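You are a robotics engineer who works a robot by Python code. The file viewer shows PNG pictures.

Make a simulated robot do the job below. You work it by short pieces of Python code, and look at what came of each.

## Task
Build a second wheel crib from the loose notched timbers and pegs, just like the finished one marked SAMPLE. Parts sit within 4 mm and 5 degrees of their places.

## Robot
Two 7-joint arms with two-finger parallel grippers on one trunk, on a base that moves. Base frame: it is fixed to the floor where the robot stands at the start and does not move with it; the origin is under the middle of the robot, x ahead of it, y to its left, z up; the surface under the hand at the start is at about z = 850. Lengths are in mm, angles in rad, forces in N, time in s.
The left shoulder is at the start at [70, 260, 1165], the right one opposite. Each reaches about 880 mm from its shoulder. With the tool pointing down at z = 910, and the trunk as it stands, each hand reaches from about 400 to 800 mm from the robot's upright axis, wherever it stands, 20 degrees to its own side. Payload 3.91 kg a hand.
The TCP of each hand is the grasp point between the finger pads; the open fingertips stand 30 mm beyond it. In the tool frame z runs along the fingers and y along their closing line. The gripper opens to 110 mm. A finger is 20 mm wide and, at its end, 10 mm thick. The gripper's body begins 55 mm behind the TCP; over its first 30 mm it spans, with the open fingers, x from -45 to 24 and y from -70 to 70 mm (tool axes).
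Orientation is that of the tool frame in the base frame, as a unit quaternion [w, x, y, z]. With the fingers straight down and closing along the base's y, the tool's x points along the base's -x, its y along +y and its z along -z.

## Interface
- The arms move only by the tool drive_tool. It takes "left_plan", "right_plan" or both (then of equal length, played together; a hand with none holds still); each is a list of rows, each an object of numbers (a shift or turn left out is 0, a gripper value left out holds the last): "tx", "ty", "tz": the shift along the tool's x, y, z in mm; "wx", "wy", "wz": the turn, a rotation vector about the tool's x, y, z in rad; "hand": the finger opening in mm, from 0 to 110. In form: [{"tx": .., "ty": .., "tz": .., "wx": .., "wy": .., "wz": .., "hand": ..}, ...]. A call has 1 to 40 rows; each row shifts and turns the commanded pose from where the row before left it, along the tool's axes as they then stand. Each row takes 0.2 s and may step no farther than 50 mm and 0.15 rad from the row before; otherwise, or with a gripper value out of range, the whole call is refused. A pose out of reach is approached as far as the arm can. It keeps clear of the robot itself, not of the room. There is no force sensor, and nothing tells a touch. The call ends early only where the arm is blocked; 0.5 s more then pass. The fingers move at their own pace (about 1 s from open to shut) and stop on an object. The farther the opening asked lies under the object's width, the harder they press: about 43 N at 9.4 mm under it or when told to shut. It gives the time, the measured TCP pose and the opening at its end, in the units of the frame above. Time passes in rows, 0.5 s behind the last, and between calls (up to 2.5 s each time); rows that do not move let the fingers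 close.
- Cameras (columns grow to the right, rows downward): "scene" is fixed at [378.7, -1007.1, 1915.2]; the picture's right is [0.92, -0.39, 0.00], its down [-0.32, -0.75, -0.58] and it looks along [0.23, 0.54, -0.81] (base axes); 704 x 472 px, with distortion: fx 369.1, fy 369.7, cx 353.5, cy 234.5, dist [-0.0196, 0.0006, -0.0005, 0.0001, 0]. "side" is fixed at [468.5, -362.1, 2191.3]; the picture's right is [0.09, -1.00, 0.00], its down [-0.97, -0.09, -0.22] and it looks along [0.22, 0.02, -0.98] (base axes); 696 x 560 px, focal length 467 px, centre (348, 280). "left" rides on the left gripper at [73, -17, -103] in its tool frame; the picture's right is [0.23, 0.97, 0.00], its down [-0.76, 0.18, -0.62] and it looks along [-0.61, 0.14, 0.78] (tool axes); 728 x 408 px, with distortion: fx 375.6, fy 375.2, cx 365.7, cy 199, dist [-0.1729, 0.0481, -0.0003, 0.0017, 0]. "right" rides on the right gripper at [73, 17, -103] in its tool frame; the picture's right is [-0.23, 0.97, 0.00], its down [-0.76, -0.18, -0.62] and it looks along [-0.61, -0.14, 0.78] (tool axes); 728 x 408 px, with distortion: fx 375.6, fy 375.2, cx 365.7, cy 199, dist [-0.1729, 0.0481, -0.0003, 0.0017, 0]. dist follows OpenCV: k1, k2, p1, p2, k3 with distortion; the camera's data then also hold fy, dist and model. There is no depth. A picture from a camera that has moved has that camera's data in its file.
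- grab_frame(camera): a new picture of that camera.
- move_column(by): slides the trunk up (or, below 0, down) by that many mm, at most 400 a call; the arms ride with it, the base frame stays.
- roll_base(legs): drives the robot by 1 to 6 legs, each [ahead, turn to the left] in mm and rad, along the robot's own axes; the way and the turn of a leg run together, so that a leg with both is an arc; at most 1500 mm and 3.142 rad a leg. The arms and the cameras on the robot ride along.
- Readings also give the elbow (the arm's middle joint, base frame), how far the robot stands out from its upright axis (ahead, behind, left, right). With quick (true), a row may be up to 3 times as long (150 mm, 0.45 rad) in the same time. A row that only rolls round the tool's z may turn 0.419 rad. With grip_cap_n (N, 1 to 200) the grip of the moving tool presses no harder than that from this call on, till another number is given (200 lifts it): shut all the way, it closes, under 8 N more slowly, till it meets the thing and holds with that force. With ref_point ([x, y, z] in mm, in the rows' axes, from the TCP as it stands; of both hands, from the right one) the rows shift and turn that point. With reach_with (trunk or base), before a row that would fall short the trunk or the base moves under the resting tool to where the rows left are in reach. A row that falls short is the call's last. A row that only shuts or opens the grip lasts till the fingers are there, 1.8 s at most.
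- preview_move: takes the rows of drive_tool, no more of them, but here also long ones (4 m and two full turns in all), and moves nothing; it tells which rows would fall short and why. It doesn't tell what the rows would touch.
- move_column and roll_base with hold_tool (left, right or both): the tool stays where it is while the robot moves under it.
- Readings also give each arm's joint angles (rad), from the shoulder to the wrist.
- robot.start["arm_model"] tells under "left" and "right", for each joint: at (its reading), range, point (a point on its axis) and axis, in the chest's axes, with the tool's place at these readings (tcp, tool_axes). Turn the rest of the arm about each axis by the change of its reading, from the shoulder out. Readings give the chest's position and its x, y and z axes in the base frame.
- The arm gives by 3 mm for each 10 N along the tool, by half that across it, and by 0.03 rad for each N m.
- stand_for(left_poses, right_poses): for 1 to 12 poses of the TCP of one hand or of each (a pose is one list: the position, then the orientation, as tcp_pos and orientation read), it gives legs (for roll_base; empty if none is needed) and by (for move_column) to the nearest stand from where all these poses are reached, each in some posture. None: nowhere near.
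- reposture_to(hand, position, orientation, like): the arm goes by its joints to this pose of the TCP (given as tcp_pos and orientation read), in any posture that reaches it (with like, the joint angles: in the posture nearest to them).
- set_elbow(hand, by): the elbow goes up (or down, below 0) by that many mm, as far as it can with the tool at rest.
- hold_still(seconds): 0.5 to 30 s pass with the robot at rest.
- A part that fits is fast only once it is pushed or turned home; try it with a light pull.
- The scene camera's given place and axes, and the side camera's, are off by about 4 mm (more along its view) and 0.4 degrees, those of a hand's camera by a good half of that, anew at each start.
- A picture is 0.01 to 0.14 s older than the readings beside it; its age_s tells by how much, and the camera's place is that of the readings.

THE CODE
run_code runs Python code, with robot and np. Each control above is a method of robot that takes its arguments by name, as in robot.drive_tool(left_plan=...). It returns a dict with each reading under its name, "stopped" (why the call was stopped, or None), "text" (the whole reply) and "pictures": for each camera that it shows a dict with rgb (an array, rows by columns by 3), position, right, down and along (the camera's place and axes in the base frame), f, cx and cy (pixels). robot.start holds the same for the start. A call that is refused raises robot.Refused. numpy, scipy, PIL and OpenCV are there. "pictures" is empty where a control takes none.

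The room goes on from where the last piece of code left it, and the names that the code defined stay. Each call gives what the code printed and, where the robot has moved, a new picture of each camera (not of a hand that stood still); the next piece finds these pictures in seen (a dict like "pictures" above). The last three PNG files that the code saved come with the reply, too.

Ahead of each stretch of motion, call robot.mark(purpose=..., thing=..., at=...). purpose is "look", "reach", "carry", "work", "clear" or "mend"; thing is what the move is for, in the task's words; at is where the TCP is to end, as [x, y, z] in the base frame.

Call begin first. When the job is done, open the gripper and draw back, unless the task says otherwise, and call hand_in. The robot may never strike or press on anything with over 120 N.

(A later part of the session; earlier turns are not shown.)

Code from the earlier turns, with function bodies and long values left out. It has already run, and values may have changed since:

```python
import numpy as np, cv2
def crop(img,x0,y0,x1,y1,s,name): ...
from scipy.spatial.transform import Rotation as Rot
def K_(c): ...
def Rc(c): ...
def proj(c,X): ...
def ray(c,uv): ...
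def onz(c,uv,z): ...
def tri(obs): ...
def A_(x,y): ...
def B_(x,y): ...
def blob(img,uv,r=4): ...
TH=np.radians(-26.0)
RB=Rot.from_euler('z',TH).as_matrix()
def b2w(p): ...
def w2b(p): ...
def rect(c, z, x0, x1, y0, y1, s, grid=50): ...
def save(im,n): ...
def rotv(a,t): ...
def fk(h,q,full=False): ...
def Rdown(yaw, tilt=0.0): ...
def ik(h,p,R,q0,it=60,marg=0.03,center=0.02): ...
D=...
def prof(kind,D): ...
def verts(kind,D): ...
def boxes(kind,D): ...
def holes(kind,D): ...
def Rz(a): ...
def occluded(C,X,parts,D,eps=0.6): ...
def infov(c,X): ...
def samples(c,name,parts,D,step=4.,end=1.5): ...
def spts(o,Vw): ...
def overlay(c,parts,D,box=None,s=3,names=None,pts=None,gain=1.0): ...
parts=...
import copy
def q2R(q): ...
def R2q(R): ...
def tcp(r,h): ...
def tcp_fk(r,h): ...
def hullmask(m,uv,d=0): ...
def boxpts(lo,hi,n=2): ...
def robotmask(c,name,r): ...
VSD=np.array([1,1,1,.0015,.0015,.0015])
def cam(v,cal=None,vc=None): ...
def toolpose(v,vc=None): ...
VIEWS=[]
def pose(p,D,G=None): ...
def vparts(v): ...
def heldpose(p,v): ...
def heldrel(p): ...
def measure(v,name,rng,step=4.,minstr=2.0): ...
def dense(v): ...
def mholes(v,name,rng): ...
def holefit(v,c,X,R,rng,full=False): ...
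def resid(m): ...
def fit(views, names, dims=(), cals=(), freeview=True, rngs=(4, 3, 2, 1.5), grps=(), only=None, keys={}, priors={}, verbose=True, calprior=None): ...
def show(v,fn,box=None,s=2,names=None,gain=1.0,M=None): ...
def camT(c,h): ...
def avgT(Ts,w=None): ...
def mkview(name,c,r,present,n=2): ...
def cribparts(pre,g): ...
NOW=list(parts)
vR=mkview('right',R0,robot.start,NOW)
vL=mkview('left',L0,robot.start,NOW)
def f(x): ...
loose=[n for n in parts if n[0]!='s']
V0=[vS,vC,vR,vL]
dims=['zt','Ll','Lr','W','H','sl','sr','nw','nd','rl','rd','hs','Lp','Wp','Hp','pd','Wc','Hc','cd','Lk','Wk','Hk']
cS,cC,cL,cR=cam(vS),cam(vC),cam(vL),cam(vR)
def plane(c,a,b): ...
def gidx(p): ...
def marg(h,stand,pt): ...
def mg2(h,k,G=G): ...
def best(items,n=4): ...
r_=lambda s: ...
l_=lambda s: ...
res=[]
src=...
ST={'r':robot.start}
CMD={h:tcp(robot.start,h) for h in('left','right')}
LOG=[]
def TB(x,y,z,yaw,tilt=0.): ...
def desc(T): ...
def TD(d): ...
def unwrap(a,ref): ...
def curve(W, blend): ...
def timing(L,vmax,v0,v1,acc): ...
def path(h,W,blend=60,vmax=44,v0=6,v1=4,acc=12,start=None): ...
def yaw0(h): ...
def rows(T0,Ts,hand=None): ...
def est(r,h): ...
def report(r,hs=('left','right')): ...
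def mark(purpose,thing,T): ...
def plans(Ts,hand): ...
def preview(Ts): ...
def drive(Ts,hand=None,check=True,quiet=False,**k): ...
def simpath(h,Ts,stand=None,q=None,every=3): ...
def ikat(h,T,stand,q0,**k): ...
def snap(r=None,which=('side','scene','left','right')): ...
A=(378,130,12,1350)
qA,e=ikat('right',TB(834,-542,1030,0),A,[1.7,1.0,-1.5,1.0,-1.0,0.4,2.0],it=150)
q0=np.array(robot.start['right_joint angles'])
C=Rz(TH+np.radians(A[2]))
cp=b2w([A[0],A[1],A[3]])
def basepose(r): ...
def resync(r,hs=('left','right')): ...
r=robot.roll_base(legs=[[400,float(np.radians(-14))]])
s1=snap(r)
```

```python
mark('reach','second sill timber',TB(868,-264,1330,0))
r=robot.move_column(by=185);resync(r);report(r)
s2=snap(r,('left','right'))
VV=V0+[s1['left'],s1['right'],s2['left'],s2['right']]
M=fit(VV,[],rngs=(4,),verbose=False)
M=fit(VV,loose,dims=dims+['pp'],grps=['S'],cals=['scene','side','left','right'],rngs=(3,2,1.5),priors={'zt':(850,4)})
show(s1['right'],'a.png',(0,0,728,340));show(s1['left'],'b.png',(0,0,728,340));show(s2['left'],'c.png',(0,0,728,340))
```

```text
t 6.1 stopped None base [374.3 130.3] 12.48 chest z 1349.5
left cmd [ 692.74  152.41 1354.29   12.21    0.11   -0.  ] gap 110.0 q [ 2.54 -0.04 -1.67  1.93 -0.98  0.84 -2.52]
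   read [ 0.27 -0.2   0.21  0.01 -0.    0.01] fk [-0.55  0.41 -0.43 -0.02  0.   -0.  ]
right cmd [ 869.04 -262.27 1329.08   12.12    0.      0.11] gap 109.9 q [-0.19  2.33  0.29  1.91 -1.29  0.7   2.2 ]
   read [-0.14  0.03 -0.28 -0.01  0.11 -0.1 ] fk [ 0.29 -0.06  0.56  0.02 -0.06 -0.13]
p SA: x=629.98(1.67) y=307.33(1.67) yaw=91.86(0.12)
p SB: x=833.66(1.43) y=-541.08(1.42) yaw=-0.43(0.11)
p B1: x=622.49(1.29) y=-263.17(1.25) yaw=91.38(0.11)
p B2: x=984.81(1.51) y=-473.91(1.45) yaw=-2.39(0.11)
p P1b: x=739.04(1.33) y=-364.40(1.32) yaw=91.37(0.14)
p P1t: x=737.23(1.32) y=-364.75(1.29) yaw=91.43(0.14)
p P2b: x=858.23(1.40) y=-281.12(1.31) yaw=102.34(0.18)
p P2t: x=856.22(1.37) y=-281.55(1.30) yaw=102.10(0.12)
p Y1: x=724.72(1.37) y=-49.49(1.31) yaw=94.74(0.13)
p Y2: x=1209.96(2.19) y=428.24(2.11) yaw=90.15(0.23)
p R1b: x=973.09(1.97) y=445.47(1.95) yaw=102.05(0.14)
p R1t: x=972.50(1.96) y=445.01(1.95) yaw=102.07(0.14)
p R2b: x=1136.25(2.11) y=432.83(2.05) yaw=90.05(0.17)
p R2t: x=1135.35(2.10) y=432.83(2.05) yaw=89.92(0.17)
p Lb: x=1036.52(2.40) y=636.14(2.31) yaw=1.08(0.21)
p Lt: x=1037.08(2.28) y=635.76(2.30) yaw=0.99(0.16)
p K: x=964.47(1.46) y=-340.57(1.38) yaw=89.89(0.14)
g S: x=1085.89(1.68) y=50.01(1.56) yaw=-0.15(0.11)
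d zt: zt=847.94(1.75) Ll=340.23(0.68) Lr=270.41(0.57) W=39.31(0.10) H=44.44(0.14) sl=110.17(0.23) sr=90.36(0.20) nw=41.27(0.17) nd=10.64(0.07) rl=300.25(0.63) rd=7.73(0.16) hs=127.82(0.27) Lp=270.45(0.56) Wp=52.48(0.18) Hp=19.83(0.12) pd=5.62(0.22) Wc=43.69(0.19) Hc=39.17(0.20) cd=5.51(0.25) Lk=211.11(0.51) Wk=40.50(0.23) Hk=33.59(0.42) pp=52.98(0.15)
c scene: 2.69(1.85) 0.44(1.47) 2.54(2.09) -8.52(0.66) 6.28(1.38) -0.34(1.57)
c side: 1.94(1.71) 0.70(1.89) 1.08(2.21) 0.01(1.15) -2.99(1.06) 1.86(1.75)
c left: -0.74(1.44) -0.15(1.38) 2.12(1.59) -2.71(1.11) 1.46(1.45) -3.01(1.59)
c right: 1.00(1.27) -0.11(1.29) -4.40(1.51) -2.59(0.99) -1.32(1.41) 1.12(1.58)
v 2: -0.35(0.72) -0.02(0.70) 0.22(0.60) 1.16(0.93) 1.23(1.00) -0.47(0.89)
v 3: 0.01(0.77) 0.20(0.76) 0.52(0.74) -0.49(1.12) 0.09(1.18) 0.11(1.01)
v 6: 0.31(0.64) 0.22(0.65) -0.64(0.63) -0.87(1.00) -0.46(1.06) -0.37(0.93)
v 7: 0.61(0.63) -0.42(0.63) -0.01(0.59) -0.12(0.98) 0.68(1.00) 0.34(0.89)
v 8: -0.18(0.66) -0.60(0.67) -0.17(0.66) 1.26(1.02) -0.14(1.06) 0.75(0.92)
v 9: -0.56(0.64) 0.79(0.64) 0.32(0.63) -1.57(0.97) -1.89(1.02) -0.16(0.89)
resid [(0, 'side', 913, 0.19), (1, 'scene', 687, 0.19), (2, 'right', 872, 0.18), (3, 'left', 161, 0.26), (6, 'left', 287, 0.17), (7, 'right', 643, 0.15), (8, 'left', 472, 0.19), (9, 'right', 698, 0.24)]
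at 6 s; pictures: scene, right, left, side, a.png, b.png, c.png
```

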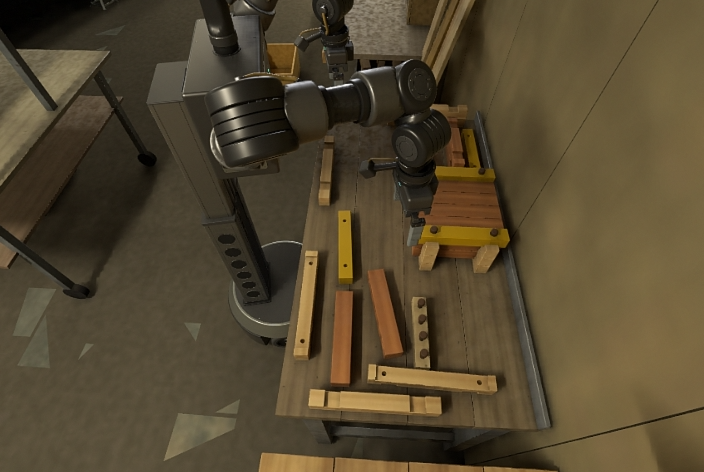

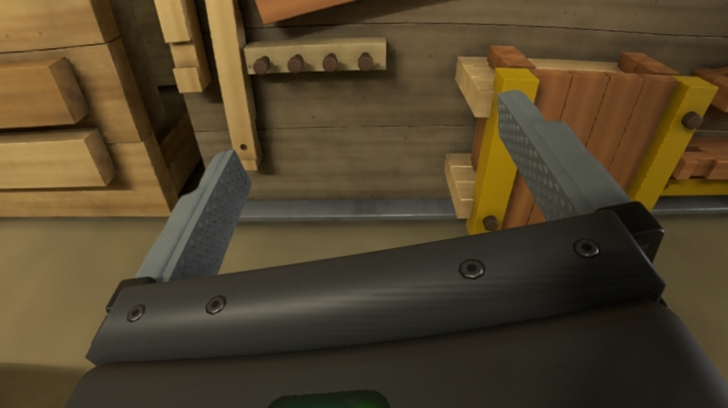

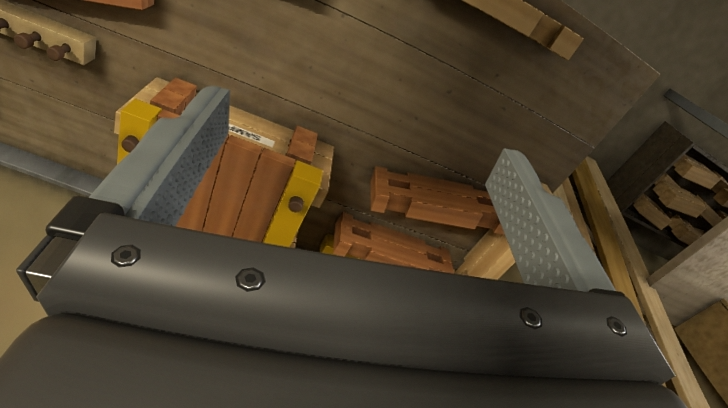

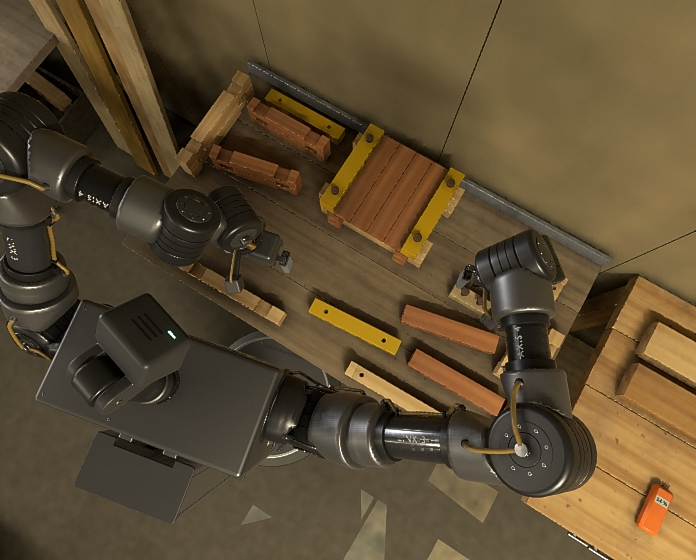

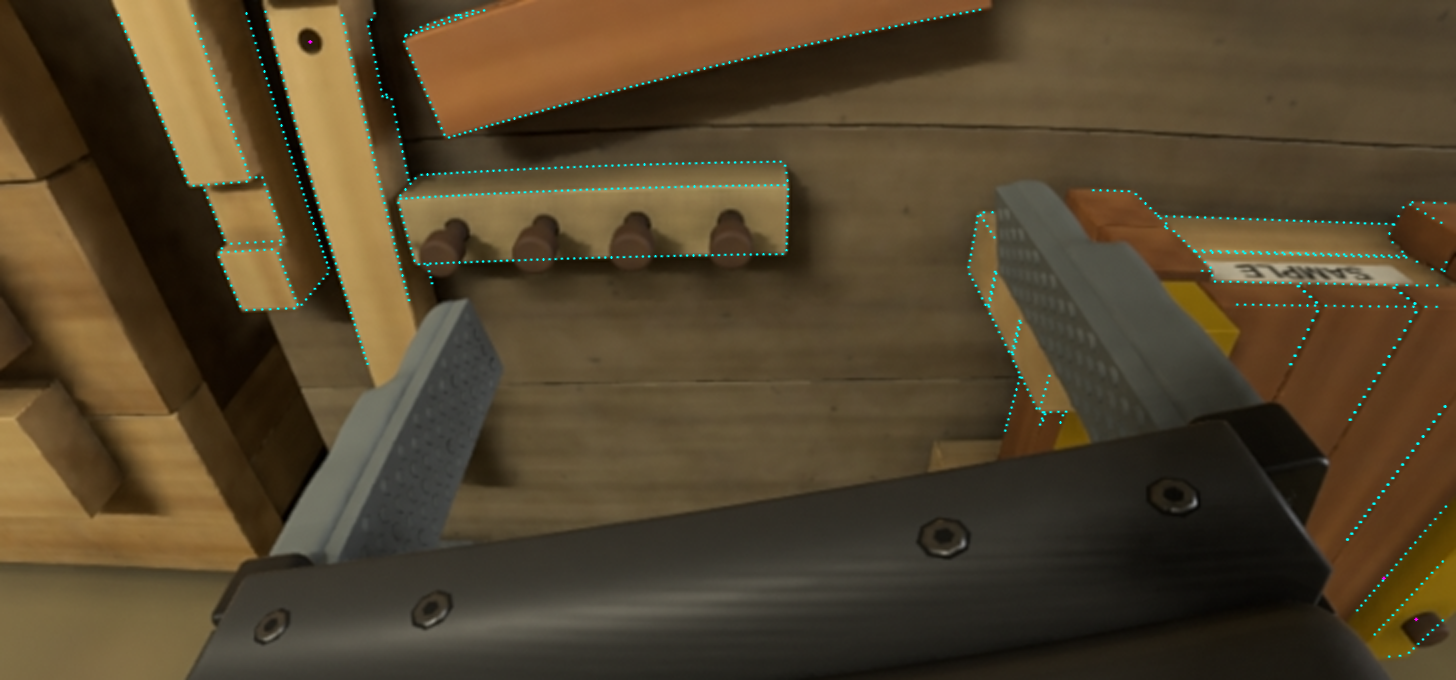

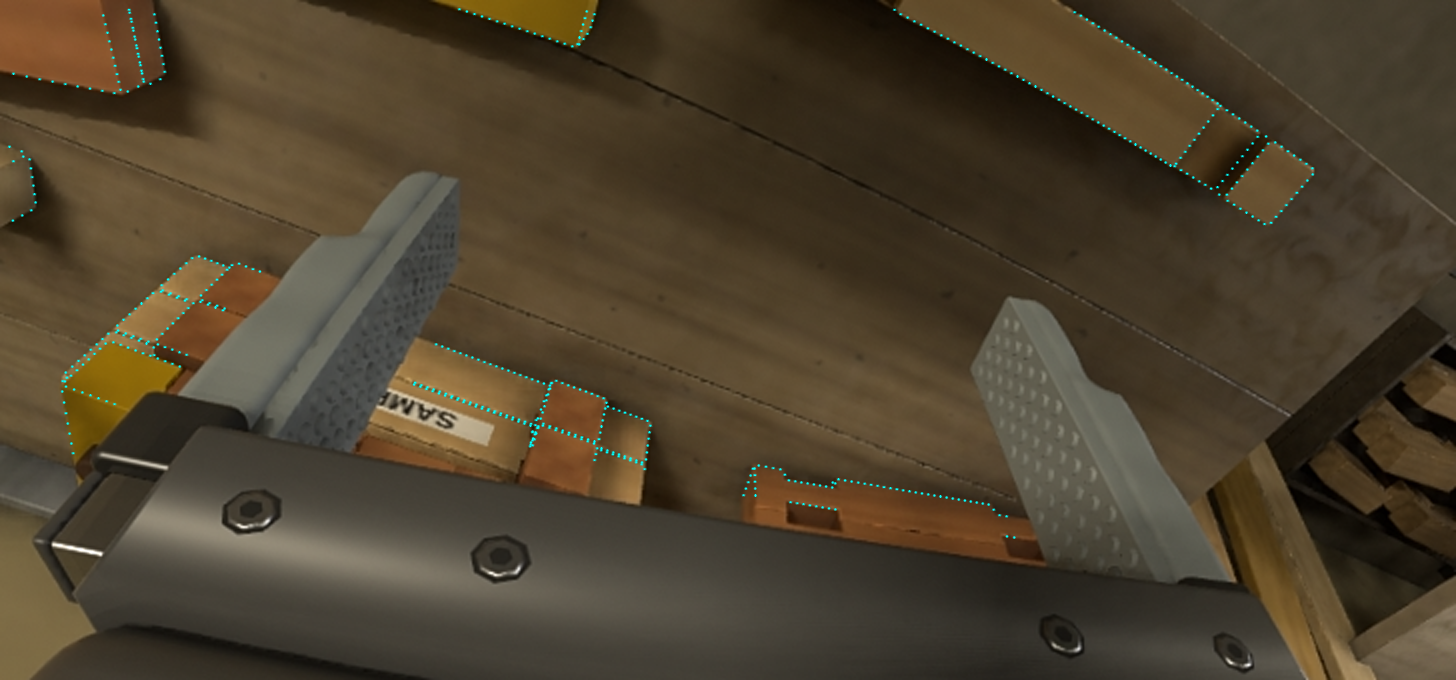

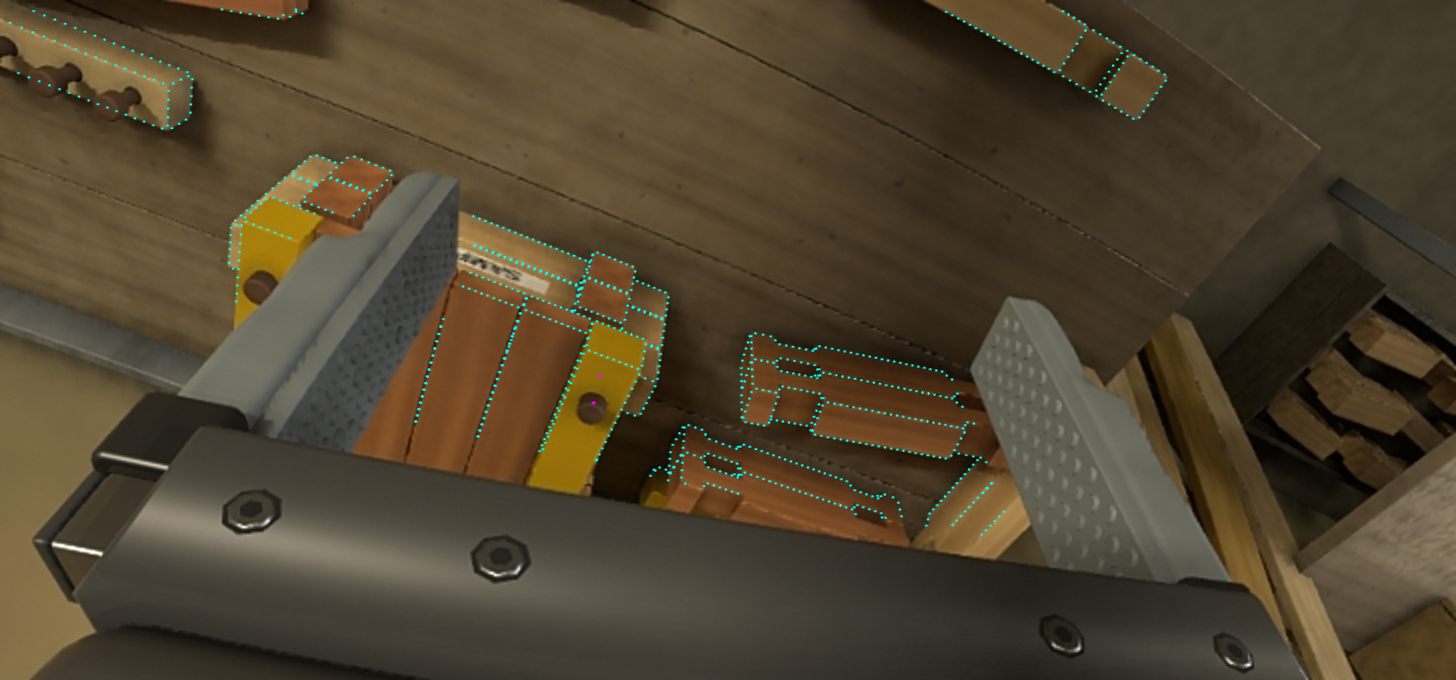

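```python
T=TB(833.7,-541,1030,-0.4)
mark('reach','second sill timber',T)
r=robot.reposture_to(hand='right',position=[float(x) for x in T[0]],orientation=R2q(T[1]),like=[1.72,1.45,-1.95,1.21,-1.3,0.15,1.5])
CMD['right']=T;report(r)
s3=snap(r,('right',))
M=fit([s3['right']],[],rngs=(6,4,2,1.5))
show(s3['right'],'a.png',(0,0,728,340))
```

```text
t 10.3 stopped None base [374.3 130.3] 12.48 chest z 1348.0
left cmd [ 692.74  152.41 1354.29   12.21    0.11   -0.  ] gap 110.0 q [ 2.55 -0.04 -1.67  1.93 -0.98  0.84 -2.52]
   read [ 0.23  0.33  0.51  0.01 -0.    0.01] fk [-0.19  0.85  0.02  0.14 -0.05 -0.05]
right cmd [ 833.7 -541.  1030.    -0.4    0.     0. ] gap 109.9 q [ 1.33  1.55 -1.54  1.2  -1.38  0.07  1.44]
   read [ 0.83  0.43  0.2   0.27  0.25 -0.06] fk [ 0.98  0.27 -0.07  0.15  0.09 -0.06]
v 10: 0.22(0.16) -0.61(0.20) -1.24(0.23) -0.79(1.05) -0.41(1.06) -0.40(0.60)
resid [(10, 'right', 470, 0.27)]
at 10 s; pictures: scene, right, side, a.png
```

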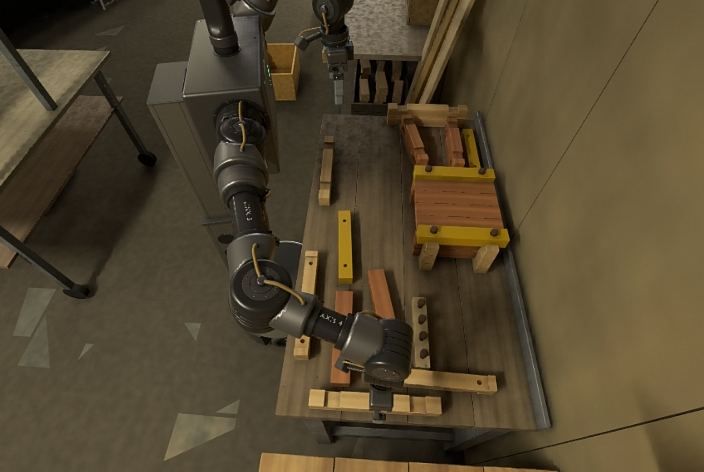

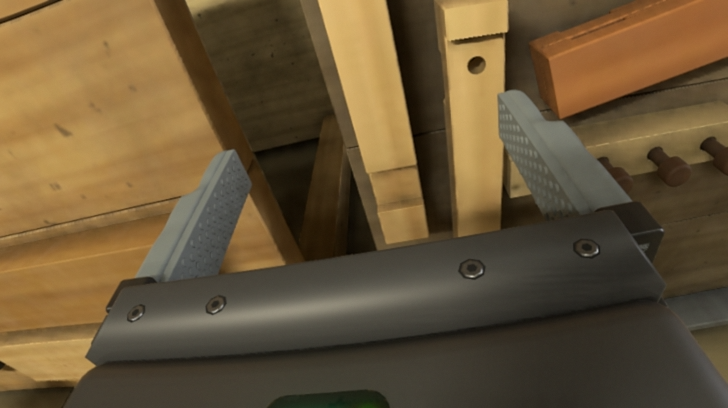

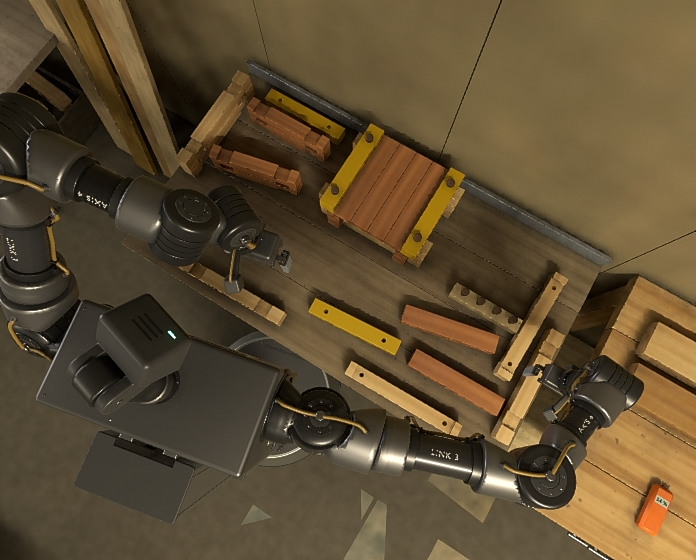

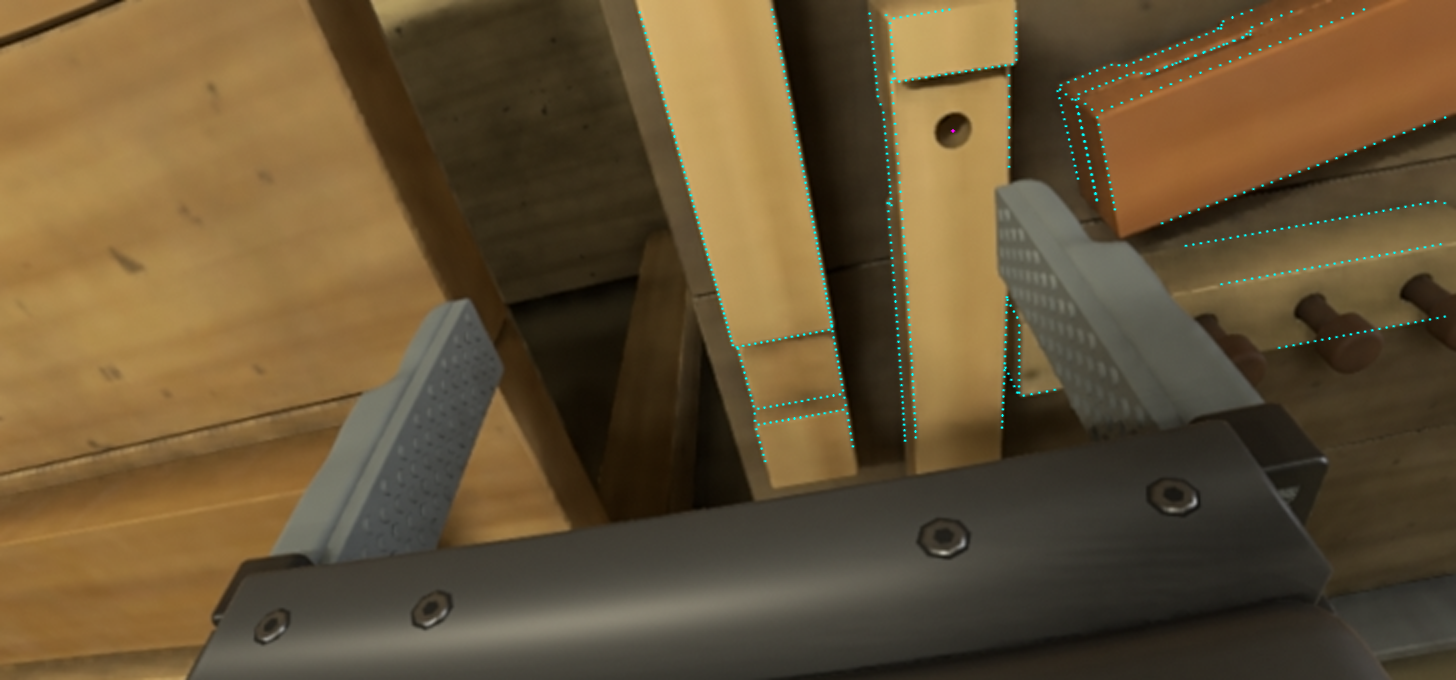

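```python
BODY={'right':[(0,408),(60,408),(85,355),(108,300),(120,279),(155,279),(220,270),(300,259),(400,244),(500,227),(550,219),(595,206),(640,200),(665,232),(665,298),(728,385),(728,408)],
      'left':[(0,408),(0,335),(33,305),(17,270),(46,225),(73,196),(122,203),(175,224),(300,248),(400,265),(525,283),(590,289),(623,292),(678,375),(700,408)]}
def toolproj(v,X):
    t,R=toolpose(v);return proj(cam(v),np.array(X)@R.T+t)
ims=[]
for v,bx in ((s3['right'],[(150,130,290,290),(470,70,610,230)]),(s2['left'],[(120,70,260,230),(465,135,605,295)])):
    X=[]
    for s in(1,-1):
        for x in (10,-10): X+=list(np.linspace([x,55*s,-20],[x,55*s,30],26))
        X+=list(np.linspace([-10,55*s,30],[10,55*s,30],11))+list(np.linspace([10,55*s,30],[10,65*s,30],6))+list(np.linspace([10,65*s,30],[10,65*s,0],16))
    for b in bx: ims.append(overlay(cam(v),{},D,b,5,pts=toolproj(v,X),gain=1.4))
save(np.hstack(ims[:2]),'a.png');save(np.hstack(ims[2:]),'b.png')
```

```text
at 10 s; pictures: a.png, b.png
```

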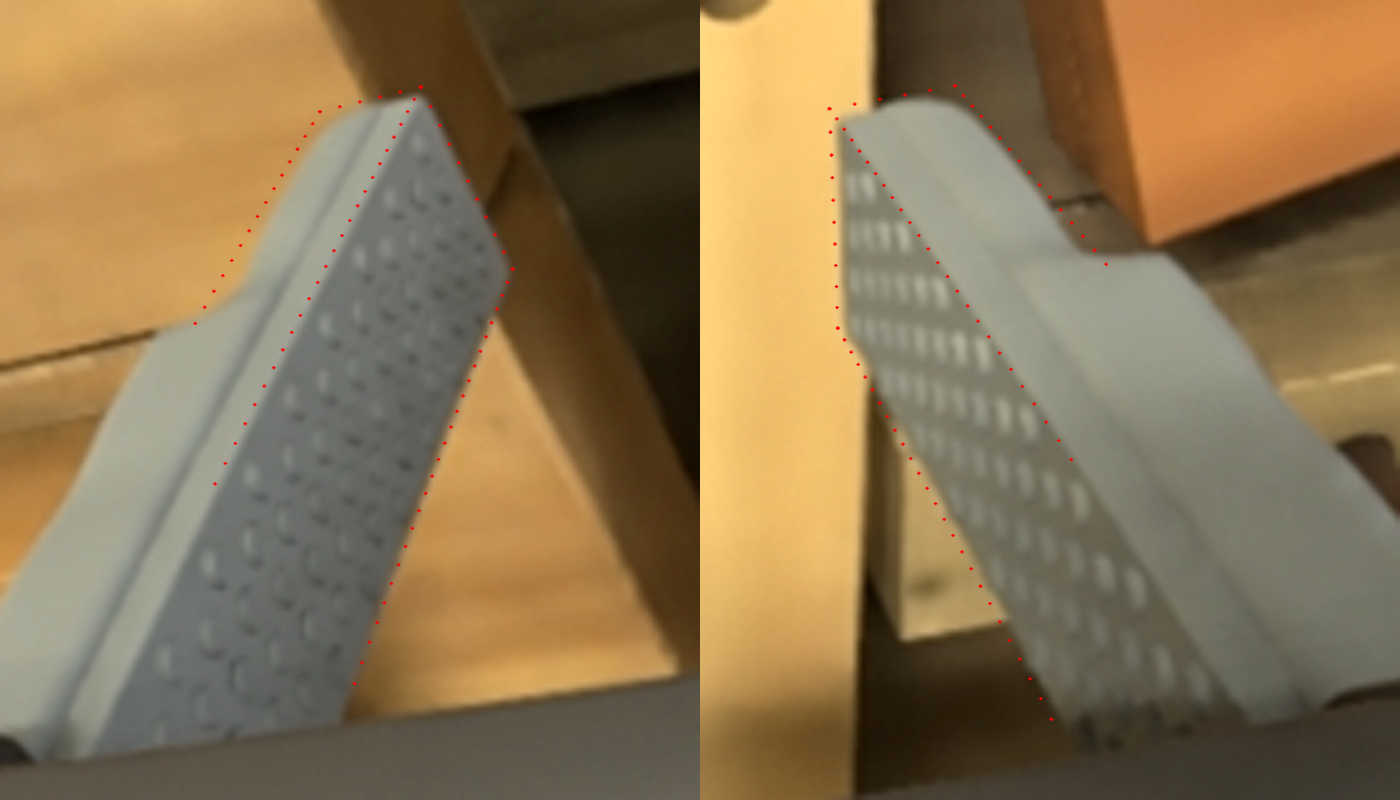

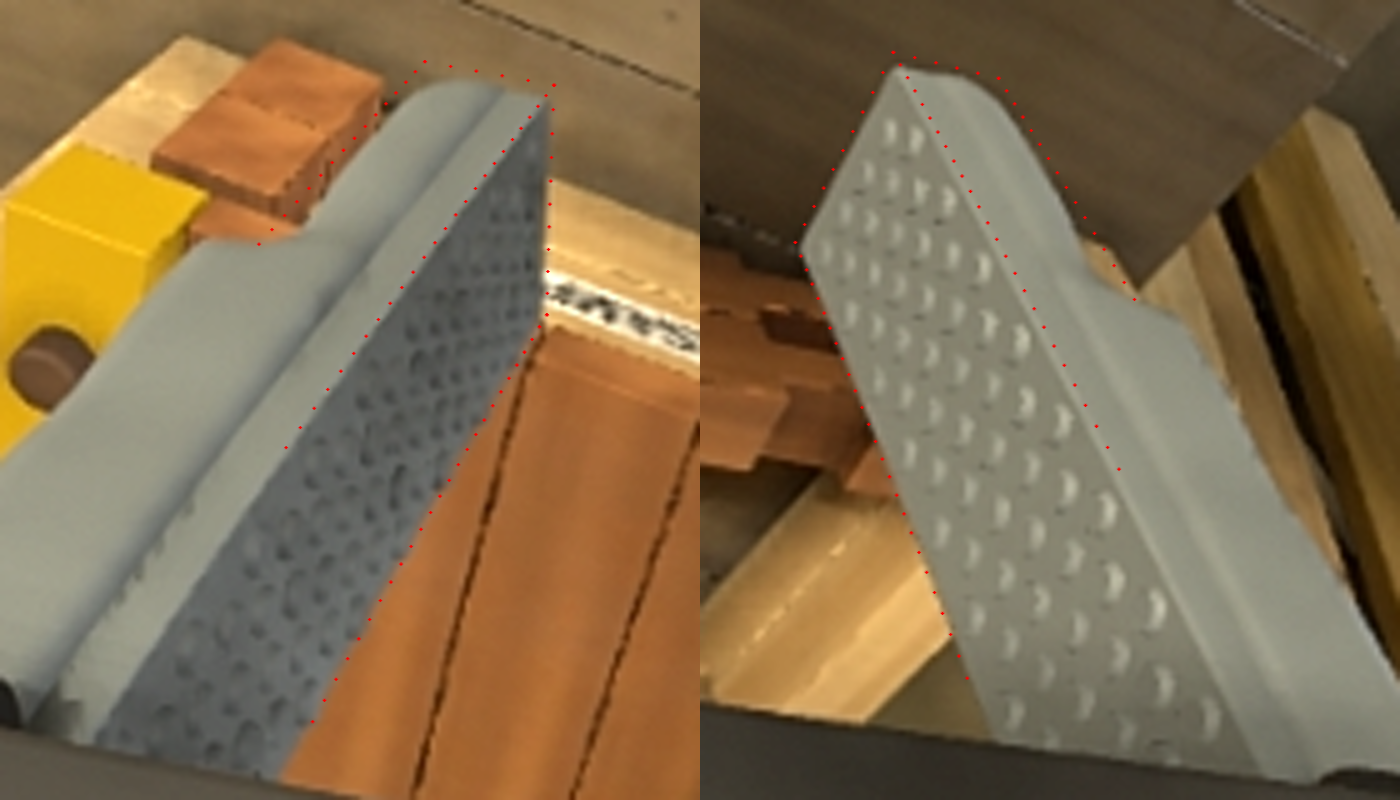

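```python
FING={'right':[((9.6,-55,29.7),(234.2,149.0)),((-9.6,-55,29.7),(251.6,183.6)),((9.6,55,29.7),(497.2,93.6)),((-9.6,55,29.7),(498.8,136.0))],
      'left':[((9.6,-55,29.7),(229.4,89.6)),((-9.6,-55,29.7),(228.2,134.6)),((9.6,55,29.7),(504.0,148.0)),((-9.6,55,29.7),(484.6,184.6))]}
def fingres(h):
    v={'left':vL,'right':vR}[h]
    return (toolproj(v,[a for a,b in FING[h]])-np.array([b for a,b in FING[h]])).ravel()
s=open('lib2.py').read()
s=s.replace("            for i,(o,k,e,pr,_) in enumerate(prm): Hs[i,i]+=","""            for cn in cals:
                if cn in FING:
                    r0=fingres(cn);idx=[i for i,x in enumerate(prm) if x[4]==('c',cn)];J=[]
                    for i in idx:
                        o,k,e=prm[i][:3];o[k]+=e;J.append((fingres(cn)-r0)/e);o[k]-=e
                    J=np.array(J).T;Hs[np.ix_(idx,idx)]+=J.T@J/1.2**2;gs[idx]+=J.T@r0/1.2**2
            for i,(o,k,e,pr,_) in enumerate(prm): Hs[i,i]+=""")
s=s.replace("[((-10,g,0),(10,g+10,30)),((-10,g,-52),(10,g+16,5))]","[((-10,g,0),(10,g+10,30)),((-10,g,-40),(10,g+17,4))]").replace("5 if own else 2","3 if own else 2")
open('lib2.py','w').write(s)
def redo(fn,name):
    s=open(fn).read();i=s.index('def '+name+'(');import re
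    m=re.search(r'\n(?=[^\s])',s[i:]);exec(s[i:i+m.start()] if m else s[i:],globals())
redo('lib2.py','fit');redo('lib2.py','robotmask')
for v in VIEWS: v['c']['mask']=robotmask(v['c'],v['name'],v['r'])
VSD[:]=[.6,.6,.6,.0013,.0013,.0013]
VV+=[s3['right']]
M=fit(VV,loose,dims=dims+['pp'],grps=['S'],cals=['scene','side','left','right'],rngs=(2,1.5),priors={'zt':(850,4)})
print(fingres('left'),fingres('right'))
def off(h,v):
    e=desc(toolpose(v))-desc(CMD[h]);e[3]=(e[3]+180)%360-180;return e
print('off',off('right',s3['right']))
p=parts['SB'];o=off('right',s3['right'])
tg=np.array([p['x'],p['y'],D['zt']+40,p['yaw'],0,0])-o*[1,1,1,1,0,0]
Ts=path('right',[tg]);print(len(Ts))
mark('reach','second sill timber',Ts[-1])
r=drive({'right':Ts},hand={'right':{0:58}})
s4=snap(r,('right',))
M=fit([s4['right']],[],rngs=(6,4,2,1.5));print('off',off('right',s4['right']),desc(toolpose(s4['right'])))
show(s4['right'],'a.png',(0,0,728,340))
```

```text
p SA: x=629.78(0.57) y=306.29(0.55) yaw=91.84(0.07)
p SB: x=833.01(0.56) y=-540.72(0.49) yaw=-0.40(0.06)
p B1: x=622.26(0.39) y=-263.31(0.35) yaw=91.38(0.06)
p B2: x=984.08(0.59) y=-473.81(0.50) yaw=-2.36(0.06)
p P1b: x=738.51(0.47) y=-364.45(0.50) yaw=91.38(0.11)
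p P1t: x=736.70(0.46) y=-364.76(0.41) yaw=91.41(0.10)
p P2b: x=857.34(0.48) y=-281.42(0.39) yaw=102.14(0.10)
p P2t: x=855.81(0.47) y=-281.66(0.37) yaw=102.15(0.08)
p Y1: x=724.37(0.42) y=-49.91(0.34) yaw=94.72(0.09)
p Y2: x=1208.89(0.97) y=426.51(0.86) yaw=90.06(0.20)
p R1b: x=972.44(0.79) y=443.92(0.72) yaw=102.07(0.10)
p R1t: x=971.79(0.79) y=443.65(0.72) yaw=102.03(0.11)
p R2b: x=1135.30(0.91) y=431.54(0.83) yaw=90.06(0.15)
p R2t: x=1134.38(0.89) y=431.65(0.79) yaw=89.88(0.12)
p Lb: x=1035.65(1.26) y=634.65(0.96) yaw=1.02(0.17)
p Lt: x=1036.15(1.04) y=634.26(0.95) yaw=0.99(0.14)
p K: x=963.65(0.55) y=-340.45(0.43) yaw=89.81(0.09)
g S: x=1085.01(0.63) y=49.37(0.50) yaw=-0.16(0.06)
d zt: zt=848.02(0.67) Ll=339.78(0.32) Lr=269.88(0.31) W=39.44(0.07) H=44.37(0.11) sl=110.00(0.12) sr=90.18(0.11) nw=41.26(0.13) nd=10.65(0.06) rl=299.76(0.33) rd=7.91(0.14) hs=127.61(0.13) Lp=270.13(0.27) Wp=52.13(0.14) Hp=19.79(0.09) pd=5.45(0.19) Wc=43.47(0.16) Hc=39.07(0.18) cd=5.12(0.23) Lk=210.27(0.28) Wk=40.39(0.18) Hk=33.71(0.23) pp=53.15(0.12)
c scene: 2.07(1.32) 0.62(0.88) 4.14(0.95) -8.71(0.63) 6.42(1.08) -0.34(0.92)
c side: 1.84(1.30) 0.73(1.50) 2.97(0.95) -0.48(1.10) -2.77(0.96) 1.99(0.92)
c left: -0.71(0.29) -1.05(0.29) 2.77(0.52) -2.59(0.97) 0.56(1.02) -3.51(0.99)
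c right: 0.68(0.28) -0.58(0.28) -3.80(0.53) -2.16(0.84) -1.22(0.94) 1.29(0.95)
v 2: -0.23(0.35) 0.20(0.35) 0.48(0.32) 0.96(0.77) 1.25(0.85) -0.60(0.70)
v 3: 0.21(0.47) -0.01(0.46) 0.16(0.47) -1.07(0.92) -0.04(0.99) 0.41(0.86)
v 6: 0.12(0.38) 0.04(0.38) -0.17(0.37) -0.39(0.86) -0.52(0.91) -0.44(0.80)
v 7: 0.24(0.33) -0.41(0.34) -0.06(0.31) -0.07(0.82) 0.14(0.85) 0.58(0.70)
v 8: -0.22(0.40) -0.39(0.42) -0.05(0.39) 1.13(0.86) -0.02(0.90) 0.51(0.79)
v 9: -0.37(0.37) 0.82(0.37) 0.59(0.35) -1.00(0.80) -1.09(0.86) -0.14(0.70)
v 10: 0.22(0.41) -0.20(0.41) -0.84(0.38) -0.21(1.06) -0.24(1.08) -0.22(0.81)
resid [(0, 'side', 916, 0.18), (1, 'scene', 694, 0.18), (2, 'right', 915, 0.19), (3, 'left', 191, 0.25), (6, 'left', 332, 0.16), (7, 'right', 621, 0.15), (8, 'left', 460, 0.19), (9, 'right', 661, 0.22), (10, 'right', 474, 0.25)]
[ 0.28  0.1   0.15 -0.71 -0.14  0.23  0.26  0.17] [-0.15  0.12  0.18  0.57 -0.26 -0.2  -0.37 -0.32]
off [ 0.38 -0.18 -0.26  0.22  0.16 -0.06]
7
t 12.1 stopped None base [374.3 130.3] 12.48 chest z 1348.0
right cmd [ 832.64 -540.54  888.28   -0.62    0.      0.  ] gap 57.6 q [ 0.98  1.38 -1.7   1.03 -0.9   0.25  1.53]
   read [ 1.58 -0.08  0.82  0.13  0.05 -0.22] fk [ 1.53 -1.37  0.57  0.05  0.09 -0.09]
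v 11: -0.16(0.11) -0.15(0.05) -0.44(0.14) -0.76(1.02) 2.17(0.72) 0.63(0.68)
resid [(11, 'right', 260, 0.34)]
off [ 0.96 -0.86 -0.25  0.17  0.21 -0.03] [ 833.6  -541.4   888.03   -0.45    0.21   -0.03]
<string>:63: RuntimeWarning: invalid value encountered in cast
at 12 s; pictures: scene, right, side, a.png
```

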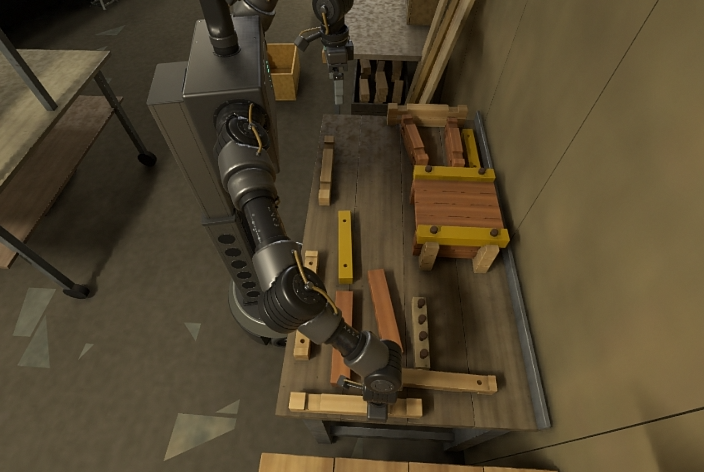

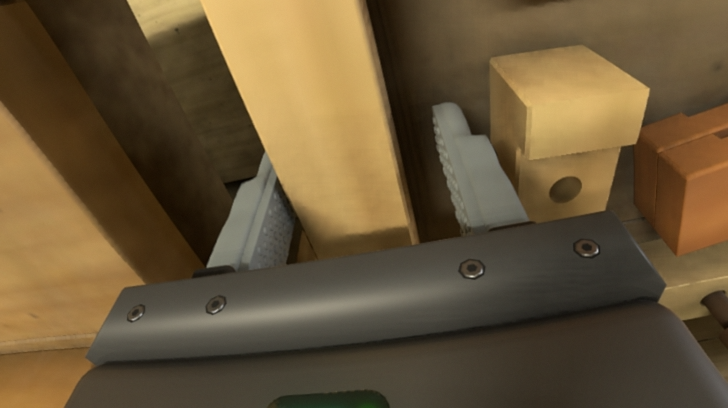

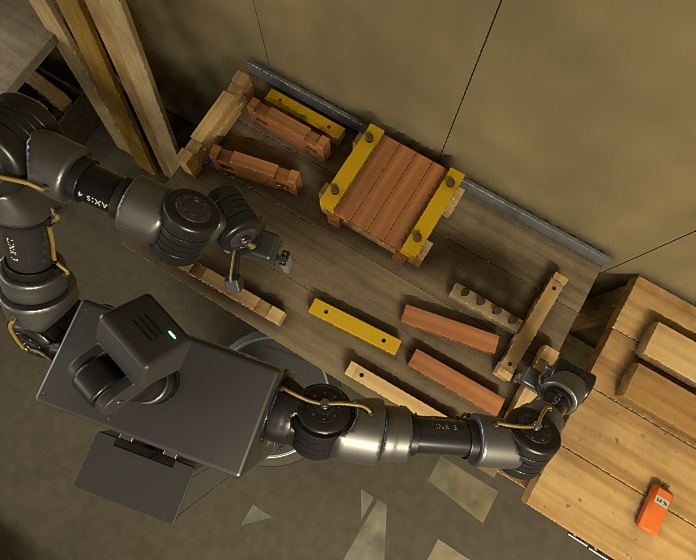

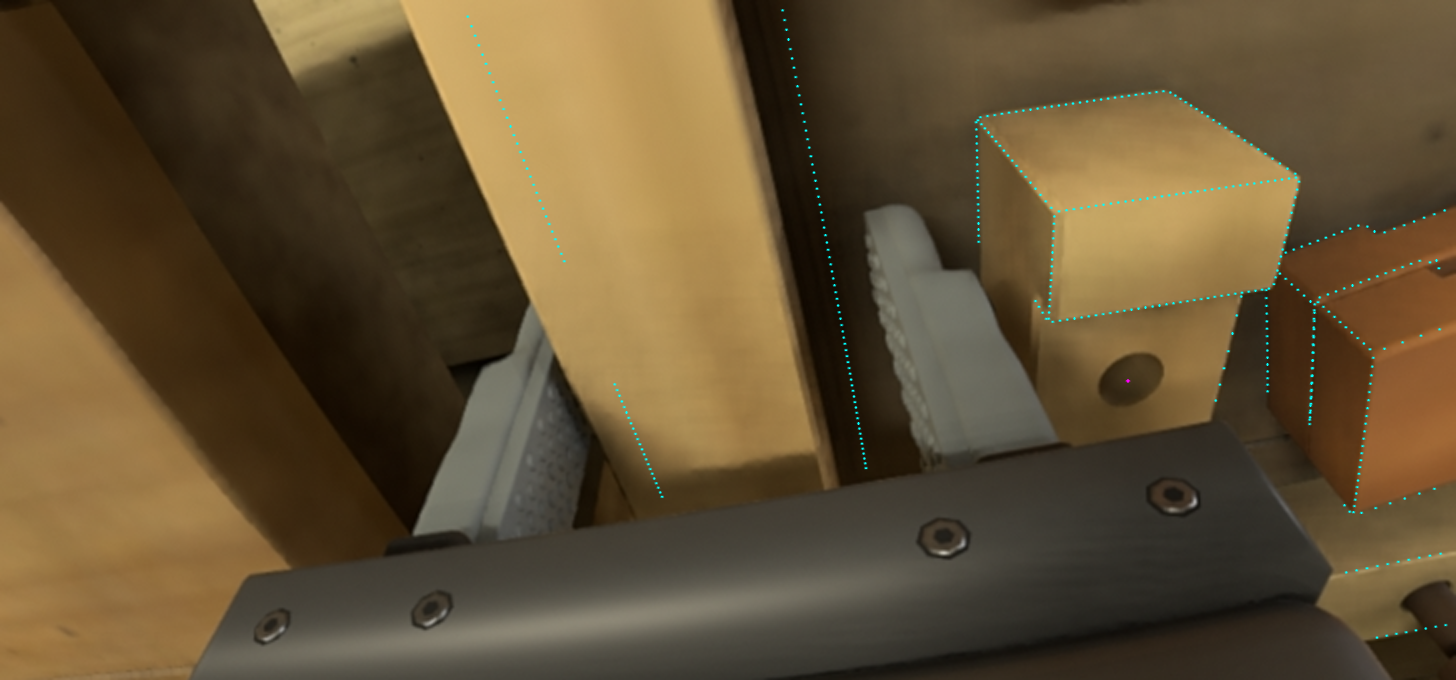

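```python
parts['SB2']=dict(parts['SB'],x=parts['SB']['x']-49,y=parts['SB']['y']-7)
NOW=[n if n!='SB' else 'SB2' for n in NOW]
s4['right']['present']=list(NOW)
s4.update(snap(r,('scene','side')))
M=fit([s4['scene'],s4['side']],['SB2'],only=['SB2'],rngs=(8,5,3))
M=fit(list(s4.values()),['SB2'],rngs=(8,5,3,2,1.5))
print(desc(toolpose(s4['right'])))
show(s4['right'],'a.png',(0,0,728,340));show(s4['scene'],'b.png',(270,230,530,440),5);show(s4['side'],'c.png',(290,250,620,490),4)
```

```text
p SB2: x=783.61(0.33) y=-549.20(0.19) yaw=0.06(0.09)
resid [(12, 'scene', 39, 0.14), (13, 'side', 6, 0.06)]
p SB2: x=783.55(0.34) y=-548.50(0.12) yaw=0.11(0.07)
v 11: -0.26(0.12) -0.27(0.06) -0.29(0.14) -0.47(0.99) 2.41(0.70) 1.31(0.67)
resid [(11, 'right', 422, 0.28), (12, 'scene', 581, 0.21), (13, 'side', 648, 0.17)]
[ 833.55 -541.55  888.18   -0.41    0.23   -0.04]
at 12 s; pictures: a.png, b.png, c.png
```

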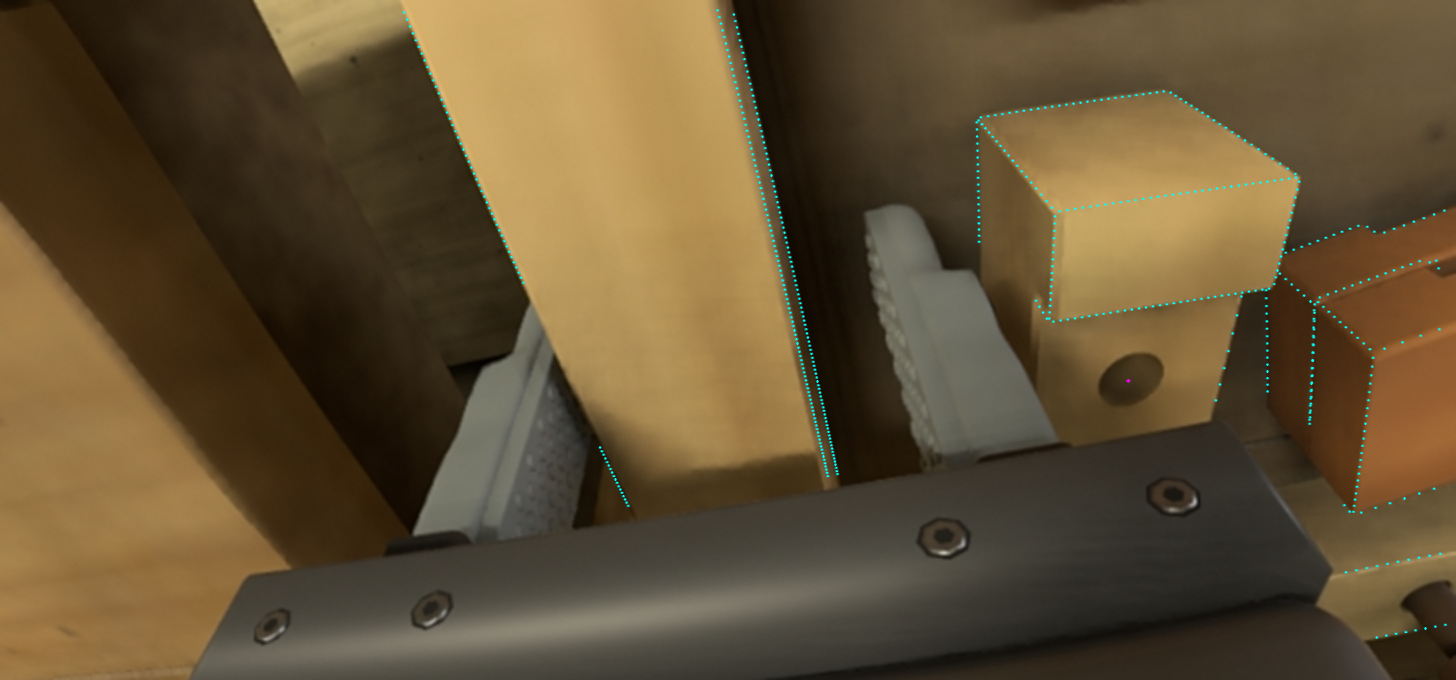

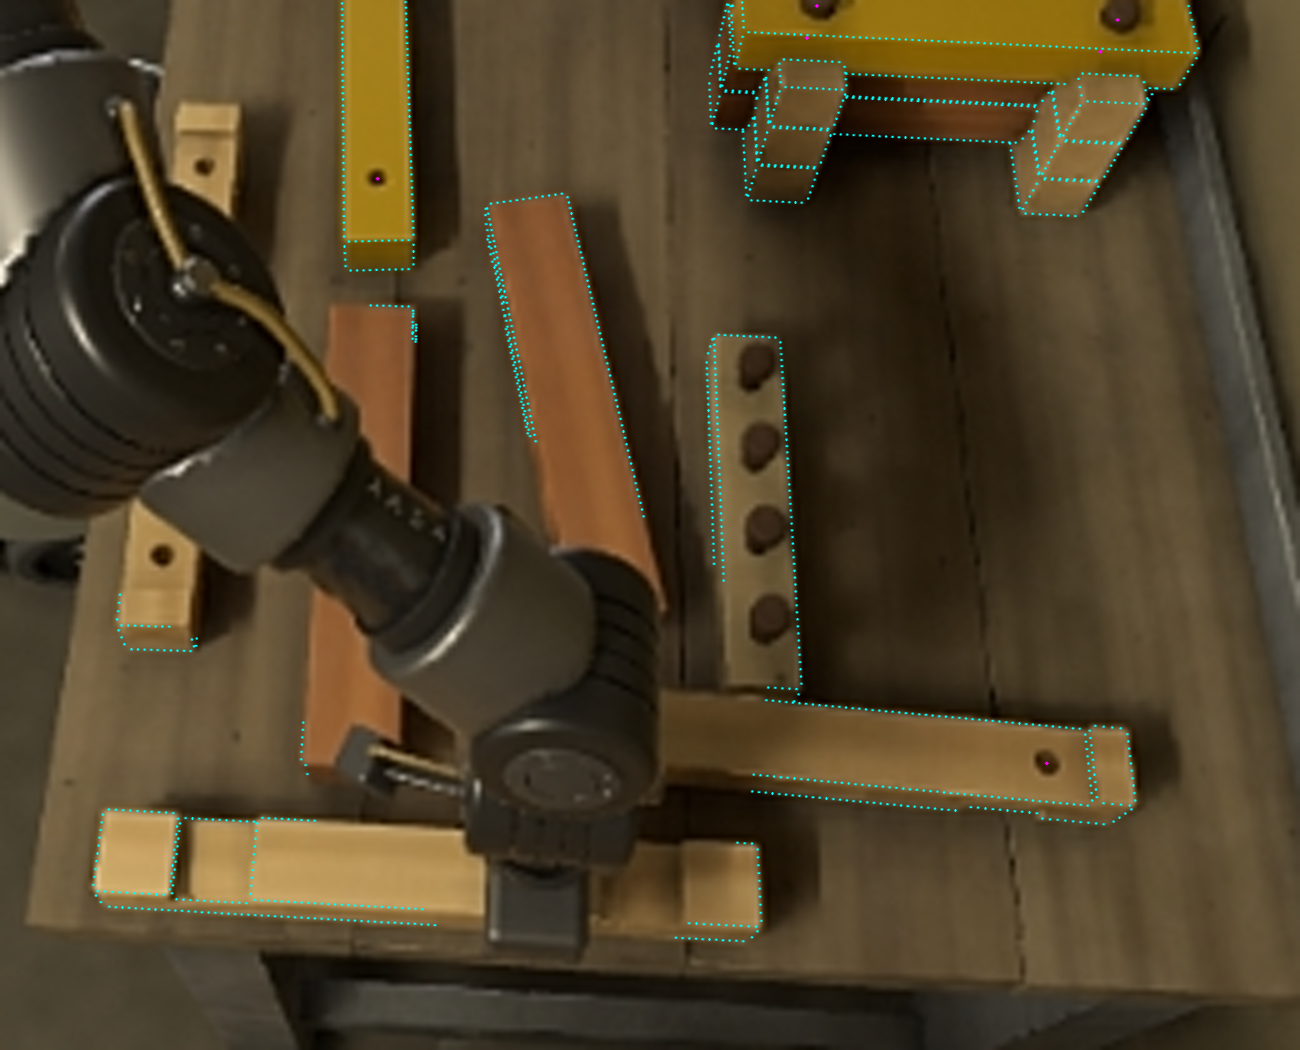

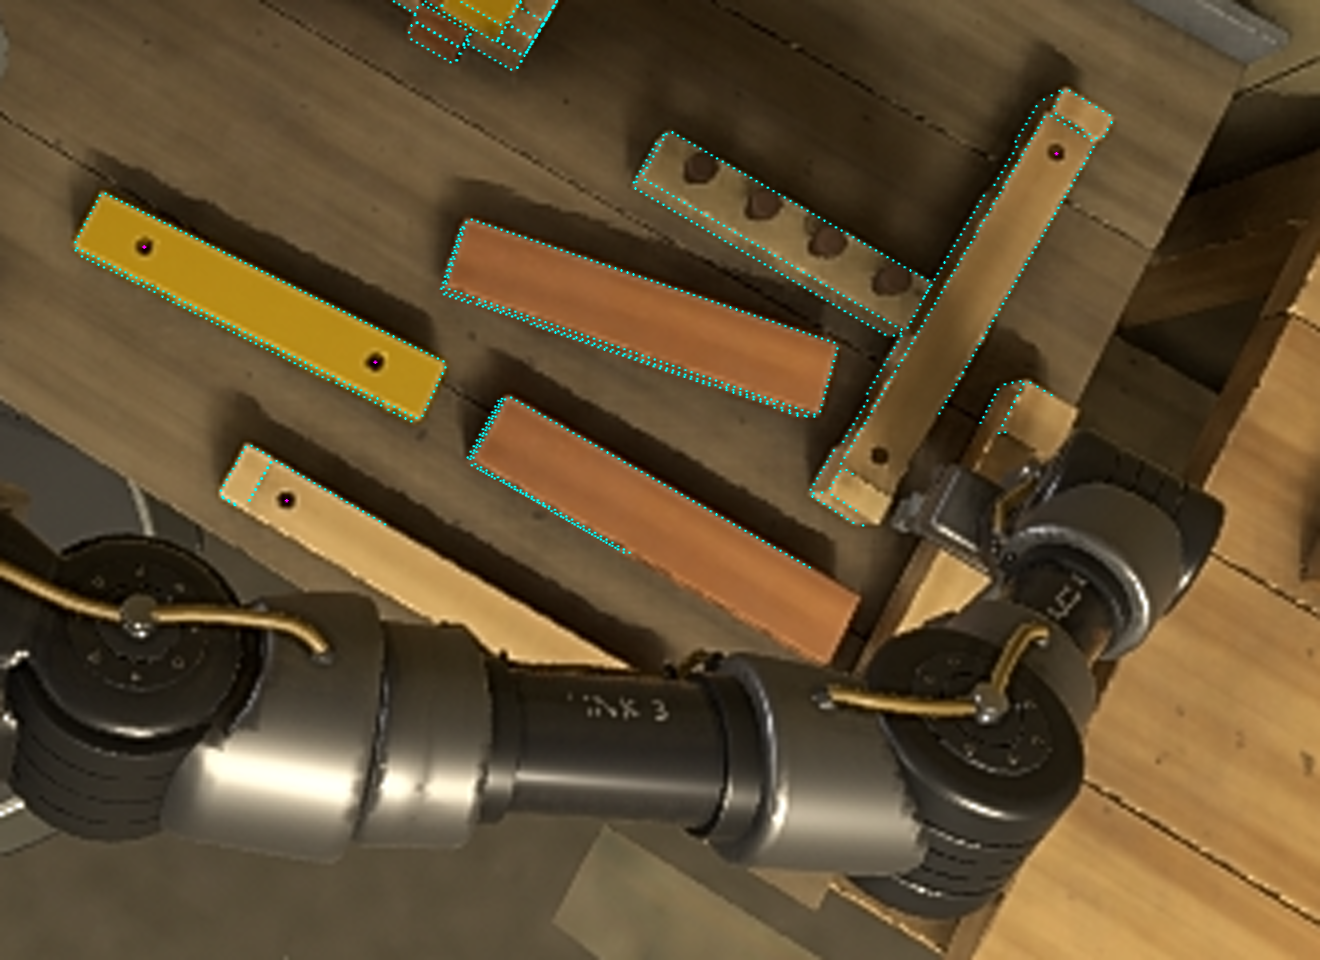

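```python
p=parts['SB2'];o=off('right',s4['right']);c=desc(CMD['right'])
tg=np.array([p['x'],p['y'],D['zt']+40,p['yaw'],0,0])-o*[1,1,1,1,0,0]
mid=tg.copy();mid[0]=c[0]-15
Ts=path('right',[mid,tg],blend=10);print(len(Ts))
mark('mend','second sill timber',Ts[-1])
r=drive({'right':Ts})
s5=snap(r,('right','scene','side'))
M=fit(list(s5.values()),[],rngs=(6,4,2,1.5));print('off',off('right',s5['right']),desc(toolpose(s5['right'])))
show(s5['right'],'a.png',(0,0,728,340))
```

```text
4
t 13.4 stopped None base [374.3 130.3] 12.48 chest z 1347.9
right cmd [ 782.63 -547.49  888.12   -0.1     0.      0.  ] gap 57.6 q [ 0.88  1.5  -1.7   1.21 -0.78  0.22  1.59]
   read [ 0.49 -0.36  0.08 -0.14  0.05 -0.22] fk [ 0.95  0.53 -0.51 -0.05  0.17 -0.07]
v 14: 1.11(0.12) -0.06(0.04) -0.55(0.13) 0.19(1.06) 0.09(0.65) 2.05(0.79)
resid [(14, 'right', 234, 0.19), (15, 'scene', 593, 0.21), (16, 'side', 685, 0.16)]
off [ 0.99 -0.06 -0.87 -0.04  0.1  -0.19] [ 783.63 -547.55  887.24   -0.14    0.1    -0.19]
at 13 s; pictures: scene, right, side, a.png
```

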